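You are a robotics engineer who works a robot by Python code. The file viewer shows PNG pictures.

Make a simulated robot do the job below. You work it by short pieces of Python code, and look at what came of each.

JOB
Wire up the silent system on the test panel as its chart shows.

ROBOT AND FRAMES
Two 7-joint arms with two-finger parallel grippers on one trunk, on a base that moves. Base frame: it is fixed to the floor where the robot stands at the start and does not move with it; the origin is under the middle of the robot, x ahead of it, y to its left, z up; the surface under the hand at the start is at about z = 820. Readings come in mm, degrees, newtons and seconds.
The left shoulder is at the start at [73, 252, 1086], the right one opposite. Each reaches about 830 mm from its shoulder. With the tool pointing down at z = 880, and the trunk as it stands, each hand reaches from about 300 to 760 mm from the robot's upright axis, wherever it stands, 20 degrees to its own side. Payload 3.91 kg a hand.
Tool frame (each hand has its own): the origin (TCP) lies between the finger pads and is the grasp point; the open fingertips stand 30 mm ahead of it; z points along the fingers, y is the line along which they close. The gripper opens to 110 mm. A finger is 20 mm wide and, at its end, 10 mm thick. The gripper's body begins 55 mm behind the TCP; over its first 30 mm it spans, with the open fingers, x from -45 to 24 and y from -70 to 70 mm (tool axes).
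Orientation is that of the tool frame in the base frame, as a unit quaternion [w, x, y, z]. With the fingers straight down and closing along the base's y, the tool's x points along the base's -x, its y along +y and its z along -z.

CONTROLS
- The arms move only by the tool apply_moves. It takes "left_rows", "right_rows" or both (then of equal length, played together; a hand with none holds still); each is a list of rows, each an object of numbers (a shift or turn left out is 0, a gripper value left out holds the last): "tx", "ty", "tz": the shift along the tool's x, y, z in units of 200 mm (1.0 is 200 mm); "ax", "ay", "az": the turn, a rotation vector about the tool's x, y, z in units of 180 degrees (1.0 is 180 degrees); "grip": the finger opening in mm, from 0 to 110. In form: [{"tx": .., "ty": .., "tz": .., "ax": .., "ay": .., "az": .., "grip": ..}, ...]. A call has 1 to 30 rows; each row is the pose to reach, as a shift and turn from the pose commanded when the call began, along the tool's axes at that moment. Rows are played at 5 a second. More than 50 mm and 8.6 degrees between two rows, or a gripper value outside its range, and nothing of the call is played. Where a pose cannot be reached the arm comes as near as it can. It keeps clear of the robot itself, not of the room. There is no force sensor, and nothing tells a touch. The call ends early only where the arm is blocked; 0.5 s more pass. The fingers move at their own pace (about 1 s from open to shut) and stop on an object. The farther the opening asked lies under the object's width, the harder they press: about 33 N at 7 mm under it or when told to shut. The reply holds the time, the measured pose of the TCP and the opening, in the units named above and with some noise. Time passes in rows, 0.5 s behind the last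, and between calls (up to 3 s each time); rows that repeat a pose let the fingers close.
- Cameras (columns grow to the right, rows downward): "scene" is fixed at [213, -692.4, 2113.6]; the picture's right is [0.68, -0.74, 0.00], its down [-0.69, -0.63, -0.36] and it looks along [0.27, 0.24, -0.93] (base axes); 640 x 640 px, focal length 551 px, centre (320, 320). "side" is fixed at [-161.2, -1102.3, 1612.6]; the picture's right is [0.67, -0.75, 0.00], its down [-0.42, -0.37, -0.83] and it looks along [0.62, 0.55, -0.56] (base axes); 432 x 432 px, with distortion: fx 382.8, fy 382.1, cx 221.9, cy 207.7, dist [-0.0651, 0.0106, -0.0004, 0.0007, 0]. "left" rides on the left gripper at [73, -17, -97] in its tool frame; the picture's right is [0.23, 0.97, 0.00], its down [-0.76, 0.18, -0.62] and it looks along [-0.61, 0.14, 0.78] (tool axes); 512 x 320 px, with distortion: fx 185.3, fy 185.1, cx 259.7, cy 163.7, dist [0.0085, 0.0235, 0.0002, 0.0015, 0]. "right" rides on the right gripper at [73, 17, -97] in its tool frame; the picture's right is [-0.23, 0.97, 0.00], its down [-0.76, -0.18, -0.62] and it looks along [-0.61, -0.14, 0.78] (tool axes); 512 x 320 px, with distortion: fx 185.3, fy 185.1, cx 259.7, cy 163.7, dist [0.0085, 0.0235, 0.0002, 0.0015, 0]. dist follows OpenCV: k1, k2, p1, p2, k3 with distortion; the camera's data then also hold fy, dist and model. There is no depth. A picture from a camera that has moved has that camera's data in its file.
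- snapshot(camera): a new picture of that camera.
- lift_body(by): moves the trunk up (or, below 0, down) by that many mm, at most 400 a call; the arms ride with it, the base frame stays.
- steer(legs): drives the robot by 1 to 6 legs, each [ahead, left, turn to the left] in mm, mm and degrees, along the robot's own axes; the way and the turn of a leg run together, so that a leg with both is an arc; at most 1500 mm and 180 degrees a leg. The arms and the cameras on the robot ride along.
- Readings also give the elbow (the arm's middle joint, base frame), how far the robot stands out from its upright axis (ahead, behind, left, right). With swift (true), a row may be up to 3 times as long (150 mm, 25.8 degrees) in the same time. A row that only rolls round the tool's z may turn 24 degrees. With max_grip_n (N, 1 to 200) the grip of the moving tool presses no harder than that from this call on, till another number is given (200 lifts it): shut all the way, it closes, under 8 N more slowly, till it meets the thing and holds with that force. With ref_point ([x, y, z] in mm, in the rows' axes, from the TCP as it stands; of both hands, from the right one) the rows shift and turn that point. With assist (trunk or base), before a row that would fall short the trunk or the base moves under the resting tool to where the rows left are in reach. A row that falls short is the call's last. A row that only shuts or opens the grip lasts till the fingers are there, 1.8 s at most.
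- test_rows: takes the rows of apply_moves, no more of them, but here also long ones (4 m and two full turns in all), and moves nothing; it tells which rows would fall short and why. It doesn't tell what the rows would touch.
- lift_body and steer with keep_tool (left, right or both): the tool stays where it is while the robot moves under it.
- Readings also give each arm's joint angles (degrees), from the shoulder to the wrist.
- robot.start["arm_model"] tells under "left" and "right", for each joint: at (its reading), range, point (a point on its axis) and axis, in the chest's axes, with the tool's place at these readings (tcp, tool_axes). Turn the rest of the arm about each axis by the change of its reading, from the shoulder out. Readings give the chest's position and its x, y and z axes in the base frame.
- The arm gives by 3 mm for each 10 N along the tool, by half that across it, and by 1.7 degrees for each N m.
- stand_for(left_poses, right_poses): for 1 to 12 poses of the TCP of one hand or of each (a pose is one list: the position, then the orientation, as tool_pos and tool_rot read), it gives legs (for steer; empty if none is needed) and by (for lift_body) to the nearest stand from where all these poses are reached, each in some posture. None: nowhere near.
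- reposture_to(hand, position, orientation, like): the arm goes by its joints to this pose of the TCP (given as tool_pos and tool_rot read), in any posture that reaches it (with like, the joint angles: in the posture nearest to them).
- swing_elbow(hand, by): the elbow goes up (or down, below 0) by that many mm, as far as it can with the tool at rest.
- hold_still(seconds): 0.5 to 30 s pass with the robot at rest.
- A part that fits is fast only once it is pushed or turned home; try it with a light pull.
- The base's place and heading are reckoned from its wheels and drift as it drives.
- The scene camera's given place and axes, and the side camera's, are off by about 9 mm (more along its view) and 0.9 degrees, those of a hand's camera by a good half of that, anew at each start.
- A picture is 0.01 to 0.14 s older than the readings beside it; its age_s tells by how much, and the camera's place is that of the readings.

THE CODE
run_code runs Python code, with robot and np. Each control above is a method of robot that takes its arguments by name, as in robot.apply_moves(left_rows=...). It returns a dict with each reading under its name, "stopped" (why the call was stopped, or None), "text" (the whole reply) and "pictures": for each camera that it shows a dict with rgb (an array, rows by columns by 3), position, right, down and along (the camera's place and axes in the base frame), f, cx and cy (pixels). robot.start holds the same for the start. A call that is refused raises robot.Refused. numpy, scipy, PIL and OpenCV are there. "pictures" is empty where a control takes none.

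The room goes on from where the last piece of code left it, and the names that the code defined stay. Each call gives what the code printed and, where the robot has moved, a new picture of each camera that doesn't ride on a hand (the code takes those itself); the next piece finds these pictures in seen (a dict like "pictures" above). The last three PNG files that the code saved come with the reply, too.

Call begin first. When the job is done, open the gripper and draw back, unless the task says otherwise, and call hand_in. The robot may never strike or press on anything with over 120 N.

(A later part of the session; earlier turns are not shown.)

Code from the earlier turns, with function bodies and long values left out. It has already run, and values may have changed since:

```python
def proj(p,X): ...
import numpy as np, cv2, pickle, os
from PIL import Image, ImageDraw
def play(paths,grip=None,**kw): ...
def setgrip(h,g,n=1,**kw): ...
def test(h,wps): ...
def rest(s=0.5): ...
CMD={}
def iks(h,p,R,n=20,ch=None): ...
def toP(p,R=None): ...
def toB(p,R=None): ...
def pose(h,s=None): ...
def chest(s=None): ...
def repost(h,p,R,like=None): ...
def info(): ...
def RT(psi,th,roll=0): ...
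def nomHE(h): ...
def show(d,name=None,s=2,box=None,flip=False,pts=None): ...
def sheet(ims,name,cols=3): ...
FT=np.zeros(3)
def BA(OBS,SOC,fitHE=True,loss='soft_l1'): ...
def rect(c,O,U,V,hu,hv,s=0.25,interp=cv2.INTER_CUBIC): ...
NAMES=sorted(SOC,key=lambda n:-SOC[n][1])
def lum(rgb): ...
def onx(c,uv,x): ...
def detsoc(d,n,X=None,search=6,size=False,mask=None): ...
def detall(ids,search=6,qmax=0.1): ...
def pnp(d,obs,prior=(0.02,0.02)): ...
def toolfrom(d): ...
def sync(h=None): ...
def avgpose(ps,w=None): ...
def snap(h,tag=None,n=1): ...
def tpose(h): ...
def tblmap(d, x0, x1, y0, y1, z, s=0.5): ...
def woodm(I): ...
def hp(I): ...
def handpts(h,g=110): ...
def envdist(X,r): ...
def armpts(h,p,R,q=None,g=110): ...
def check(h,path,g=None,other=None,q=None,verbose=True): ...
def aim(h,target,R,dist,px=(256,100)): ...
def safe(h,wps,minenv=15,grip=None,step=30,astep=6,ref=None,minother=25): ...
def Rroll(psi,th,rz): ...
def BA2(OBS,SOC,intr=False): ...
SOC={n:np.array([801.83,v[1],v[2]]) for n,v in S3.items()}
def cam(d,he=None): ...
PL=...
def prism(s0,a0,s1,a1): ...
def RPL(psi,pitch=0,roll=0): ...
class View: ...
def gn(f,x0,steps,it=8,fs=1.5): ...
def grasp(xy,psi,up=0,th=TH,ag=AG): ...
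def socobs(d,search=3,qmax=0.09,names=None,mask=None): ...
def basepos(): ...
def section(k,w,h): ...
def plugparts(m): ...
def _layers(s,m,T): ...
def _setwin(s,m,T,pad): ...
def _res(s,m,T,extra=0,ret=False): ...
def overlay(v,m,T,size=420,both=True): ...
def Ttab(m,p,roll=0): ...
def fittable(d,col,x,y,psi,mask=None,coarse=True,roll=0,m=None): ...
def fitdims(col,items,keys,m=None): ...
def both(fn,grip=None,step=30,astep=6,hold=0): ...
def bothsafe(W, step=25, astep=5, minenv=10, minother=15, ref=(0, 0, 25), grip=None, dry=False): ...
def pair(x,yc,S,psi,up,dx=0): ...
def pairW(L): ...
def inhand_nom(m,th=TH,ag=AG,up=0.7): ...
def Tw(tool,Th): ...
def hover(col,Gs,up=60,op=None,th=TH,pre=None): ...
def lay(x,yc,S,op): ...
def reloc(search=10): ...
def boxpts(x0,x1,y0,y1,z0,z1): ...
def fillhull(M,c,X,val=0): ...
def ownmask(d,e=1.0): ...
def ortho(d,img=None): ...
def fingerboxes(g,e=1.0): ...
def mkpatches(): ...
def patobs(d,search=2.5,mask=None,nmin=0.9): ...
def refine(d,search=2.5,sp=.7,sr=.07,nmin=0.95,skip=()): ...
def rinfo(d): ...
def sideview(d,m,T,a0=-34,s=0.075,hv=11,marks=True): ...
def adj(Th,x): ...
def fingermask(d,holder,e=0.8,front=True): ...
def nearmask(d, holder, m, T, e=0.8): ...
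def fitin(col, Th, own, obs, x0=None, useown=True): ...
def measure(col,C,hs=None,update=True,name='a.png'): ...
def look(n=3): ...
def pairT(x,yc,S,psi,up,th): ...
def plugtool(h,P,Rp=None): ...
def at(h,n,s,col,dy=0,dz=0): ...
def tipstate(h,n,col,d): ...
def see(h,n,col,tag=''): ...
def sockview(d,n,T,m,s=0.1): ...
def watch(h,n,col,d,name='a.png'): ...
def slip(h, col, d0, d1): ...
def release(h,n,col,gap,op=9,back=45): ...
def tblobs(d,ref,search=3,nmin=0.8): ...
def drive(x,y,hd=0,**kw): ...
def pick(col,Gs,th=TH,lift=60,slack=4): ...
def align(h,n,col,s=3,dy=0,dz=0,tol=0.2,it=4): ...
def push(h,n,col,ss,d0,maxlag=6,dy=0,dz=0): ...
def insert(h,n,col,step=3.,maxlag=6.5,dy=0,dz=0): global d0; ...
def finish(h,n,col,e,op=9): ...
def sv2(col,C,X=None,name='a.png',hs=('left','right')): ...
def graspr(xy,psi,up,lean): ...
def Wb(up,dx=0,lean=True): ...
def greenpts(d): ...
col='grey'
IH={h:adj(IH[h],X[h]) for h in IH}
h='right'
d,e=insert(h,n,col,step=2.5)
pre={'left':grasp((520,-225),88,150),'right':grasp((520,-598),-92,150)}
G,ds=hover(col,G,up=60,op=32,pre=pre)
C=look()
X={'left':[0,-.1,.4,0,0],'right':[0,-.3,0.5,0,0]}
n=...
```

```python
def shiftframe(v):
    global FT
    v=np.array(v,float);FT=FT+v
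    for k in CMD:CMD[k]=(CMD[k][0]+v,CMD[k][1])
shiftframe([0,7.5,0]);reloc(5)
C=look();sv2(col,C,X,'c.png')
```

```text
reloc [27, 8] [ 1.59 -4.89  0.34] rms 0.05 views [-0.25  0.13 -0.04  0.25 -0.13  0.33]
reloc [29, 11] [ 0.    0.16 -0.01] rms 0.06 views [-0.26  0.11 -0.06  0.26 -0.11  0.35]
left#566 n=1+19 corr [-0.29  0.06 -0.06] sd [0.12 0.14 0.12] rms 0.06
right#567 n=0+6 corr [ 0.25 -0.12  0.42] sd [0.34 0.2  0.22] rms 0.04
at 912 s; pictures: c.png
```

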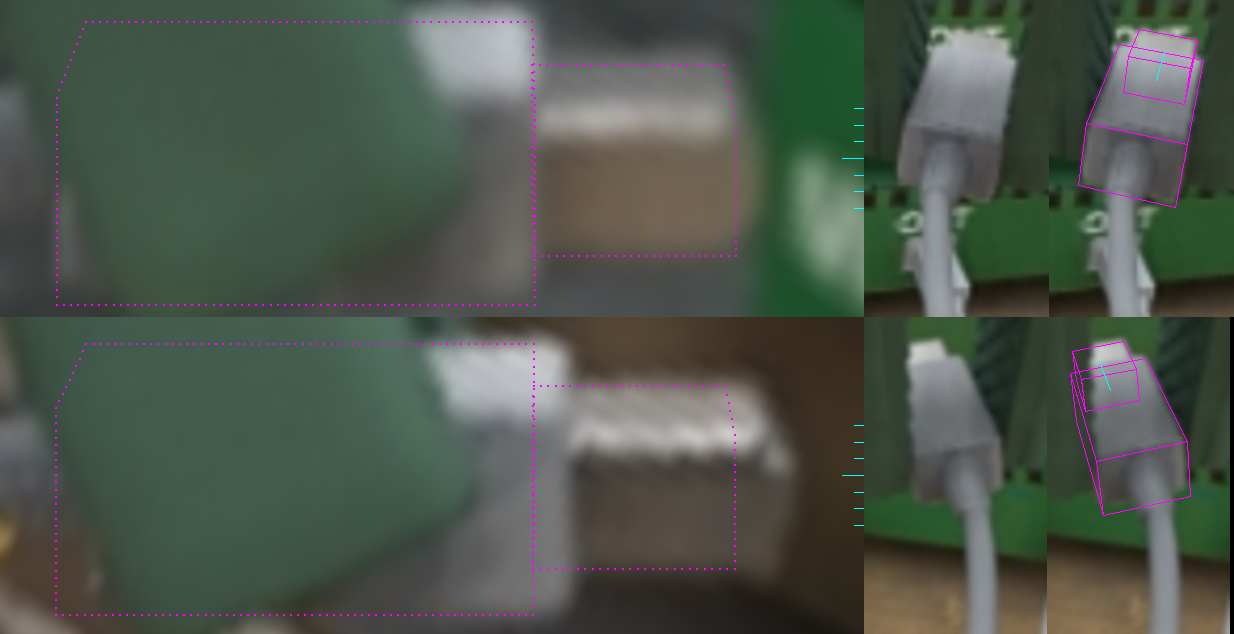

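```python
X={'left':[.3,-.1,.45,0,0],'right':[2.3,-.3,.55,0,0]};IH={h:adj(IH[h],X[h]) for h in IH}
h='left';n='midOUT'
bothsafe({'left':[grasp((690,190),-10,175),at(h,n,35,col)],'right':[grasp((680,0),10,235),grasp((710,-24),5,255,27)]},minother=8);rest()
d,e=insert(h,n,col,step=2.5)
o=watch(h,n,col,d)
```

```text
align midOUT gap 11.72 dy -0.41 dz 0.25 rot [ 0.05 -0.09  0.14] | n=0+19 sd [0.05 0.07 0.05] rms 0.03 g 14.9
align midOUT gap 6.64 dy 0.05 dz 0.48 rot [ 0.04 -0.1   0.14] | n=0+18 sd [0.05 0.07 0.05] rms 0.04 g 14.9
align midOUT gap 2.68 dy -0.01 dz 0.14 rot [ 0.07 -0.07 -0.23] | n=0+18 sd [0.05 0.07 0.05] rms 0.04 g 14.9
0.0>0.4(-0.1,-0.2) -2.0>-1.2(0.2,-0.1) -4.0>-2.5(0.2,-0.2) | rot [-0.03  0.17  0.13] slip -0.10 (0.98) n=0+16 sdx 0.07 g 14.9
-6.5>-4.7(0.1,-0.1) -9.0>-5.8(0.2,-0.1) -11.5>-6.8(0.1,-0.1) -14.0>-10.0(-0.1,-0.0) -15.3>-11.4(-0.1,0.0) -17.3>-11.4(-0.1,-0.0) -19.0>-11.5(-0.1,-0.0) | rot [0.08 0.79 0.12] slip -0.00 (0.98) n=0+16 sdx 0.07 g 14.9
at 927 s; pictures: scene, side, a.png
```

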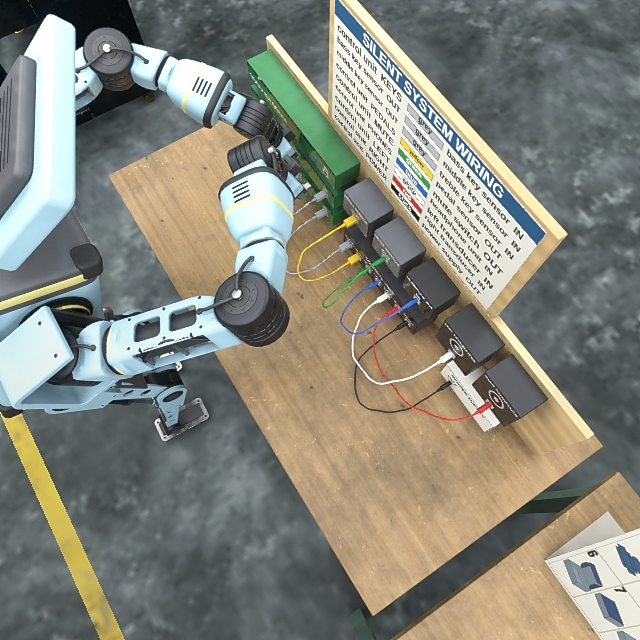

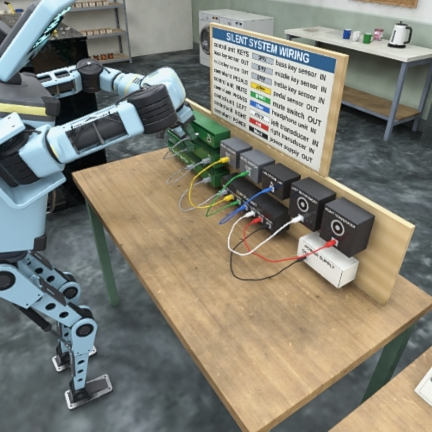

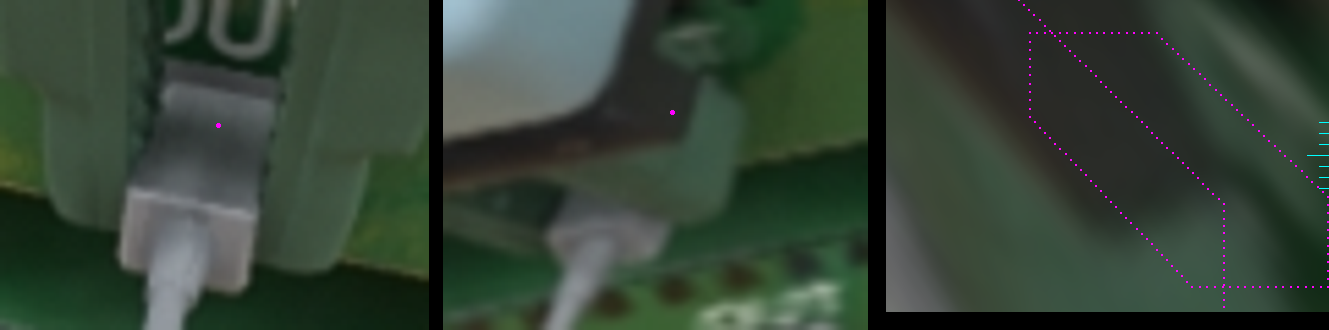

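```python
finish(h,n,col,e)
h='right';n='trebleIN'
bothsafe({'left':[grasp((745,185),-3,200,25),grasp((700,250),-20,235,27)]},minother=3)
bothsafe({'right':[at(h,n,35,col)]});rest()
d,e=insert(h,n,col,step=2.5)
o=watch(h,n,col,d)
sheet([show(q,s=1.5,flip=True) for q in (o,d)],'b.png',2)
```

```text
-11.5>-11.5(-0.1,0.1) -9.7>-11.4(-0.1,0.1) | rot [-0.18 -0.12 -0.07] slip -0.10 (0.97) n=0+16 sdx 0.07 g 14.9
align trebleIN gap 11.92 dy 0.60 dz -0.11 rot [-0.17 -0.1  -0.04] | n=0+11 sd [0.06 0.11 0.06] rms 0.05 g 14.6
align trebleIN gap 7.36 dy -0.00 dz 0.46 rot [-0.14 -0.1  -0.  ] | n=0+11 sd [0.06 0.12 0.05] rms 0.06 g 14.6
align trebleIN gap 2.72 dy 0.05 dz 0.41 rot [ 0.1   0.34 -0.07] | n=0+10 sd [0.06 0.11 0.06] rms 0.05 g 14.6
0.0>0.1(0.2,-0.7) -2.0>-2.0(-0.4,-0.1) -4.0>-3.1(-0.4,-0.1) | rot [0.18 0.16 0.04] slip -0.22 (0.95) n=0+10 sdx 0.06 g 14.6
-6.5>-5.7(-0.4,-0.1) -9.0>-7.0(-0.3,-0.1) -11.5>-7.8(-0.2,-0.1) -14.0>-11.4(-0.0,-0.1) -15.3>-11.4(-0.0,-0.2) -17.3>-12.3(0.0,-0.2) -19.0>-12.4(-0.1,-0.2) | rot [0.09 0.87 0.03] slip -0.14 (0.95) n=0+10 sdx 0.06 g 14.6
at 952 s; pictures: scene, side, a.png, b.png
```

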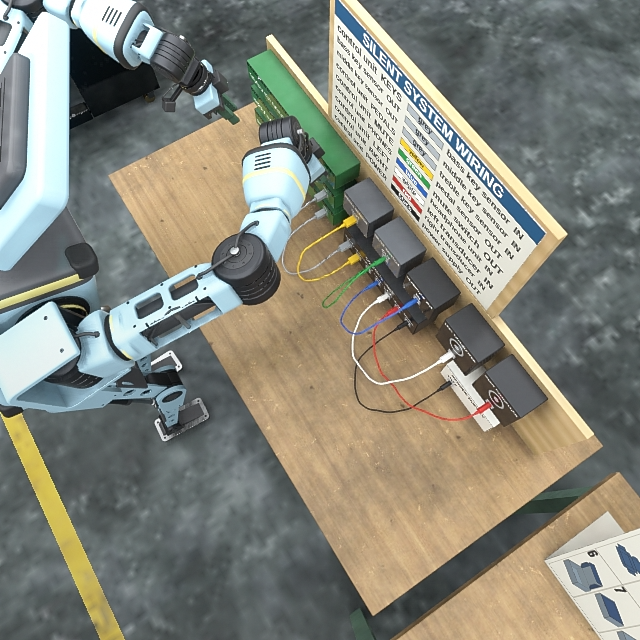

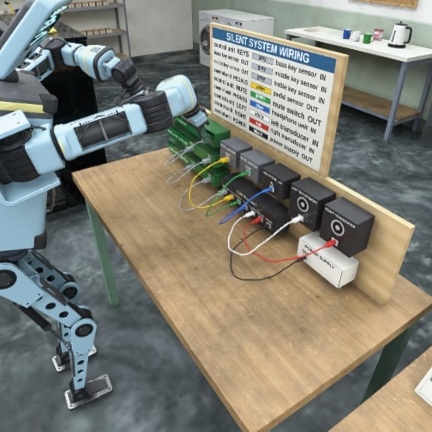

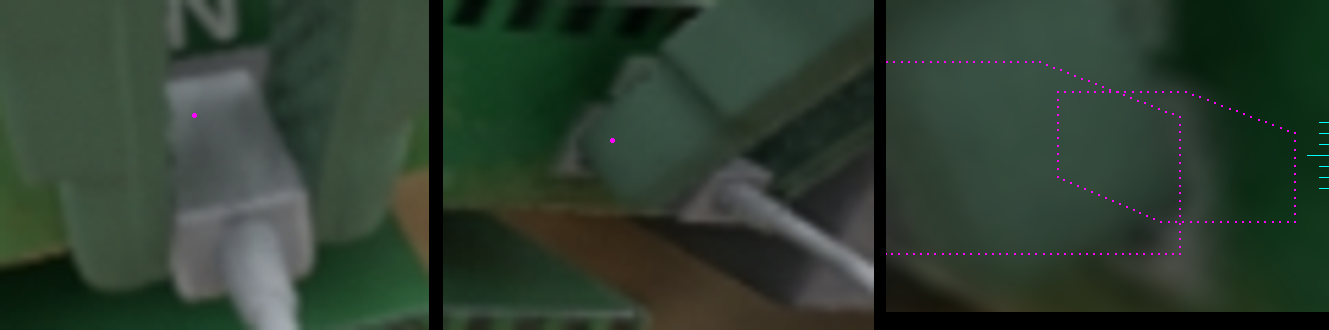

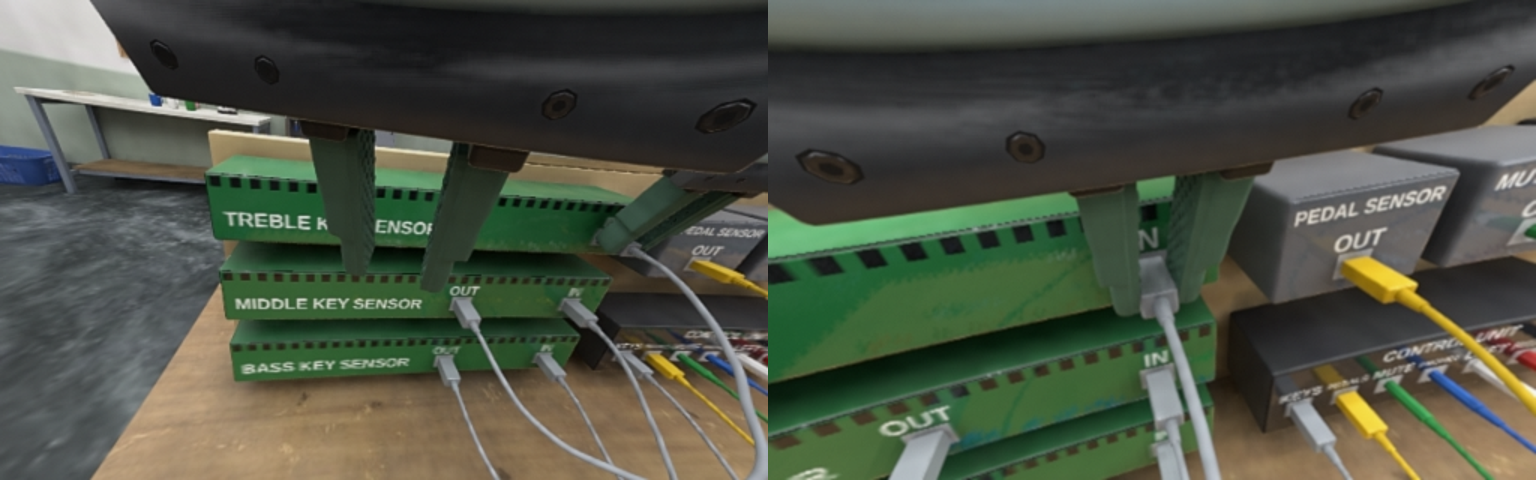

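```python
finish(h,n,col,e)
bothsafe({'left':[grasp((680,250),0,290,25)],'right':[grasp((690,-20),0,300,25)]})
bothsafe({'left':[grasp((640,250),0,300,25)],'right':[grasp((640,-120),0,300,25)]},grip=110)
drive(130,-130);reloc()
INS=[]
for yl,yr in [(110,-330),(-130,-560)]:
    bothsafe({'left':[grasp((735,yl),-8,255,20)],'right':[grasp((735,yr),8,255,20)]});rest();C=look();INS+=list(C.values())
sheet([show(q,s=1.55,flip=True) for q in INS],'a.png',2)
bothsafe({'left':[(np.array([600,-140,1130.]),RT(-10,75))],'right':[grasp((600,-560),0,290,25)]});rest()
q=snap('left',n=3);c=cam(q)
Image.fromarray(rect(c,[885,-215,1230],[0,-1,0],[0,0,-1],330,200,0.6)).save('b.png')
```

```text
-12.4>-12.3(0.0,-0.1) -10.6>-12.3(0.0,-0.1) | rot [ 0.2  -0.21  0.03] slip 0.05 (0.96) n=0+9 sdx 0.06 g 14.6
base [ 133.27 -135.08] 0.0037523098180702874
reloc [6, 19] [0.64 0.88 0.11] rms 0.06 views [-0.2  -0.03 -0.44  0.2   0.03 -0.18]
reloc [5, 16] [-0.04  0.23 -0.02] rms 0.05 views [-0.16 -0.04 -0.54  0.16  0.04 -0.18]
left#602 n=0+13 corr [ 0.52  0.21 -0.64] sd [0.11 0.16 0.1 ] rms 0.05
right#603 n=0+15 corr [-0.42  0.14 -0.13] sd [0.07 0.07 0.08] rms 0.09
left#604 n=0+19 corr [ 0.43 -0.33  0.48] sd [0.1  0.08 0.08] rms 0.06
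right#605 n=0+16 corr [ 0.19 -0.01  0.25] sd [0.14 0.09 0.1 ] rms 0.08
at 974 s; pictures: scene, side, a.png, b.png
```

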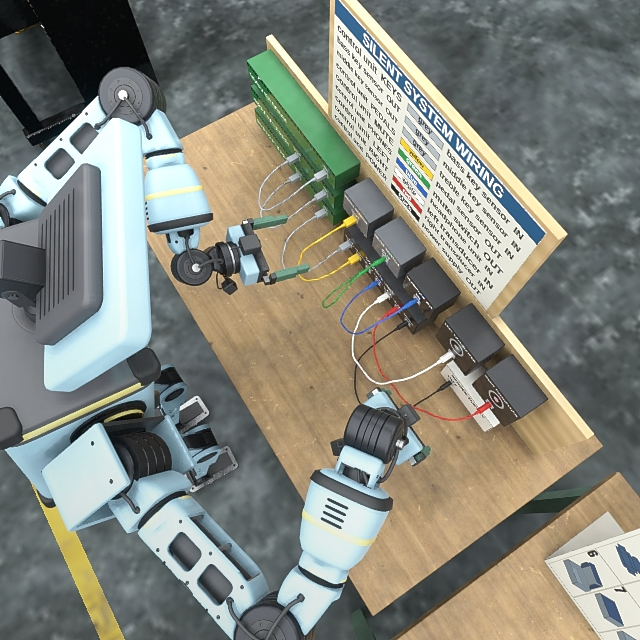

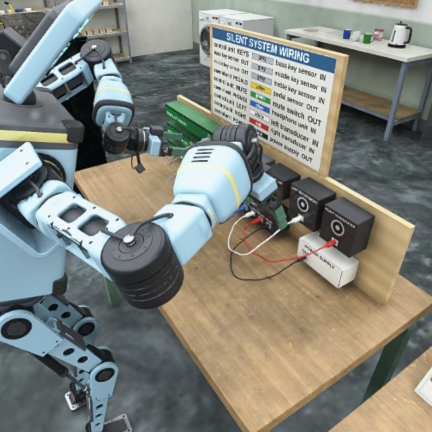

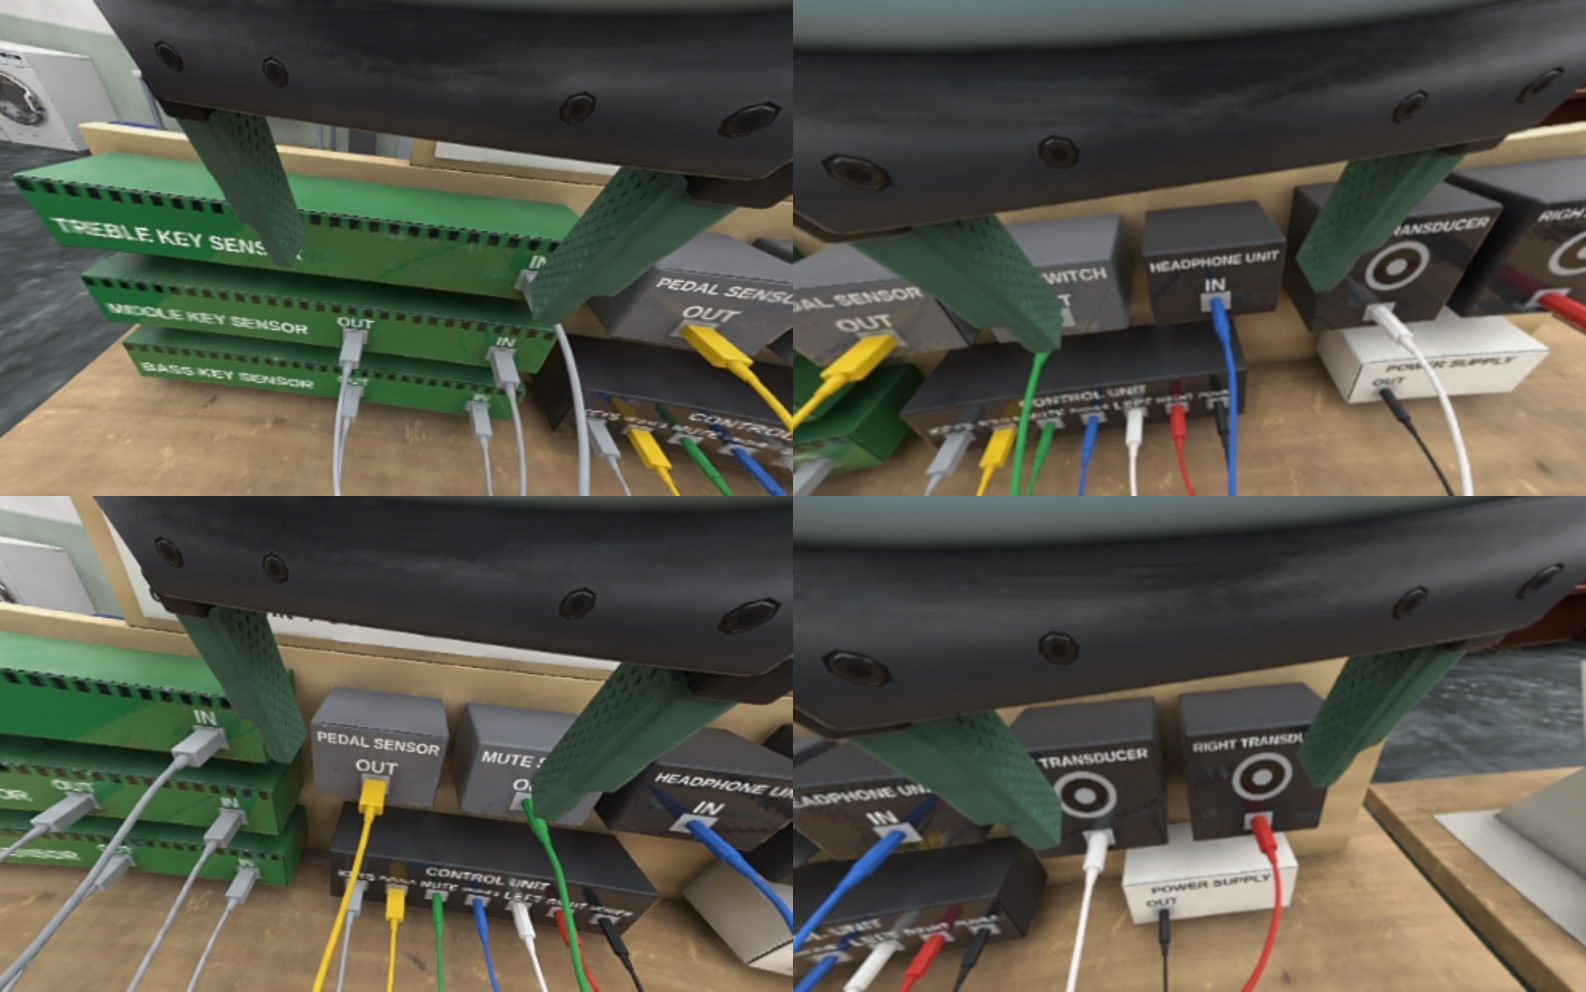

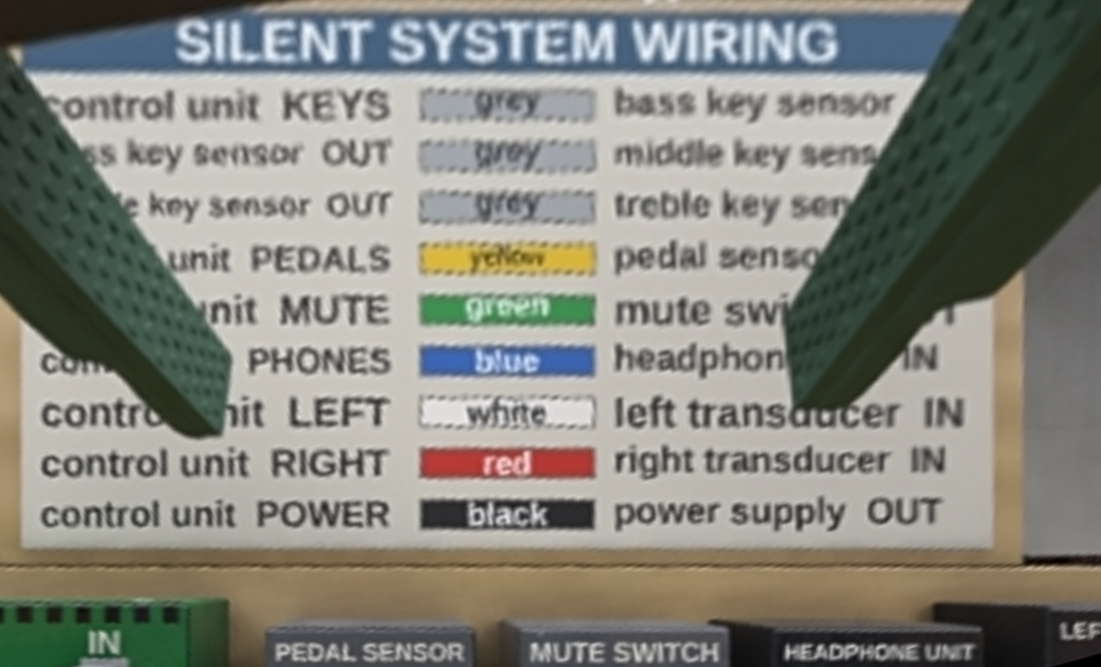

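```python
bothsafe({'left':[grasp((560,100),0,290,30)],'right':[grasp((560,-420),0,290,30)]})
drive(-30,-150);rest(3)
COLS=dict(KEYS='grey',bassIN='grey',bassOUT='grey',midIN='grey',midOUT='grey',trebleIN='grey',PEDALS='yellow',pedal='yellow',MUTE='green',mute='green',PHONES='blue',phone='blue',LEFT='white',ltr='white',RIGHT='red',rtr='red',POWER='black',psu='black')
best=dict(KEYS=1,bassIN=2,bassOUT=0,midIN=0,midOUT=0,trebleIN=2,PEDALS=2,pedal=2,MUTE=2,mute=2,PHONES=2,phone=1,LEFT=1,ltr=3,RIGHT=1,rtr=3,POWER=2,psu=3)
ims=[]
for n,cl in COLS.items():
    m=PL[cl];q=INS[best[n]];c=cam(q);s=.2;O=SOC[n]+[-14,0,0]
    I=Image.fromarray(rect(c,O,[0,-1,0],[-1,0,0],25,30,s));dr=ImageDraw.Draw(I)
    V=SOC[n]+np.vstack(plugparts(m)[2][1]);v=V-c['position'];Y=c['position']+v*((O[2]-c['position'][2])/v[:,2:]);px=np.c_[(O[1]-Y[:,1]+25)/s,(O[0]-Y[:,0]+30)/s]
    hl=cv2.convexHull(px.astype(np.float32))[:,0];dr.line([tuple(t) for t in hl]+[tuple(hl[0])],fill=(255,0,255));dr.text((3,3),n,fill=(255,255,0));ims.append(I)
sheet(ims,'a.png',6);info()
```

```text
base [ -26.11 -148.34] -0.20035926802812654
left [ 387.12   85.91 1140.  ] err [-0.79  1.29 -0.87] 0.13 g 109.9 q [ 148.4   57.2 -116.9  136.3   81.4  -73.5   78.9] elb [ 173.41  368.57 1342.8 ]
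right [ 385.5  -434.76 1140.9 ] err [-1.13  0.28  0.23] 0.14 g 109.9 q [ 134.7   69.3 -101.4  135.7   79.7  -81.2   67.3] elb [ 140.88 -701.12 1278.4 ]
base [ -26.11 -148.34] -15.7 chest [  -7.56 -149.74 1222.8 ] trunk [-471.0, 43.0] t 982.6
at 983 s; pictures: scene, side, a.png
```

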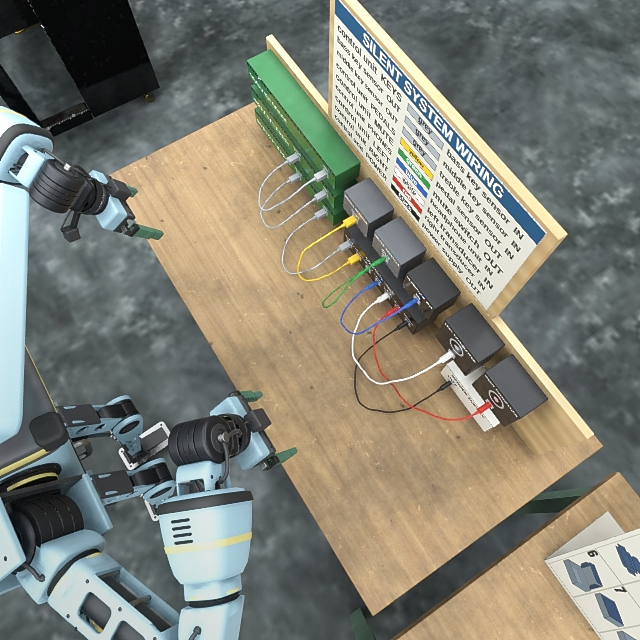

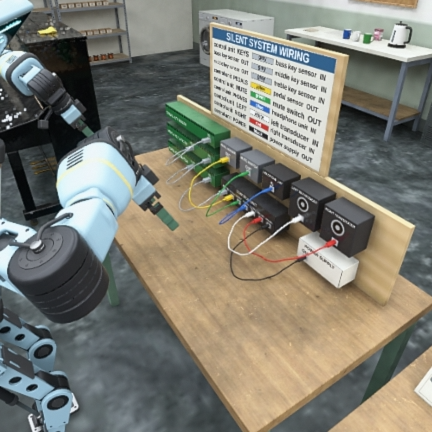

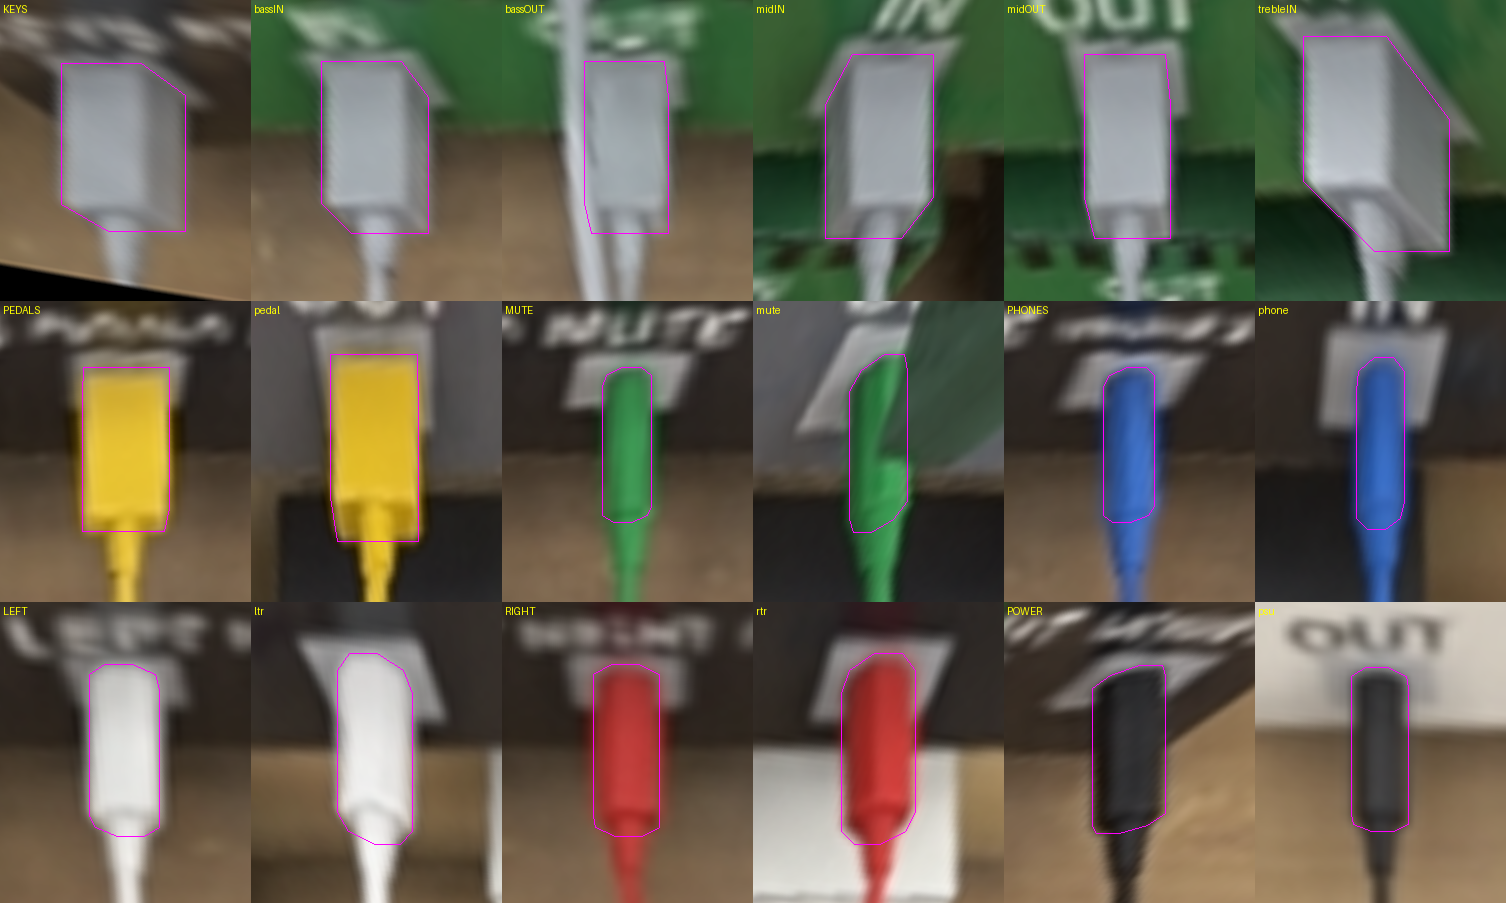

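Request:
hand_in()

```text
Handed in.
```

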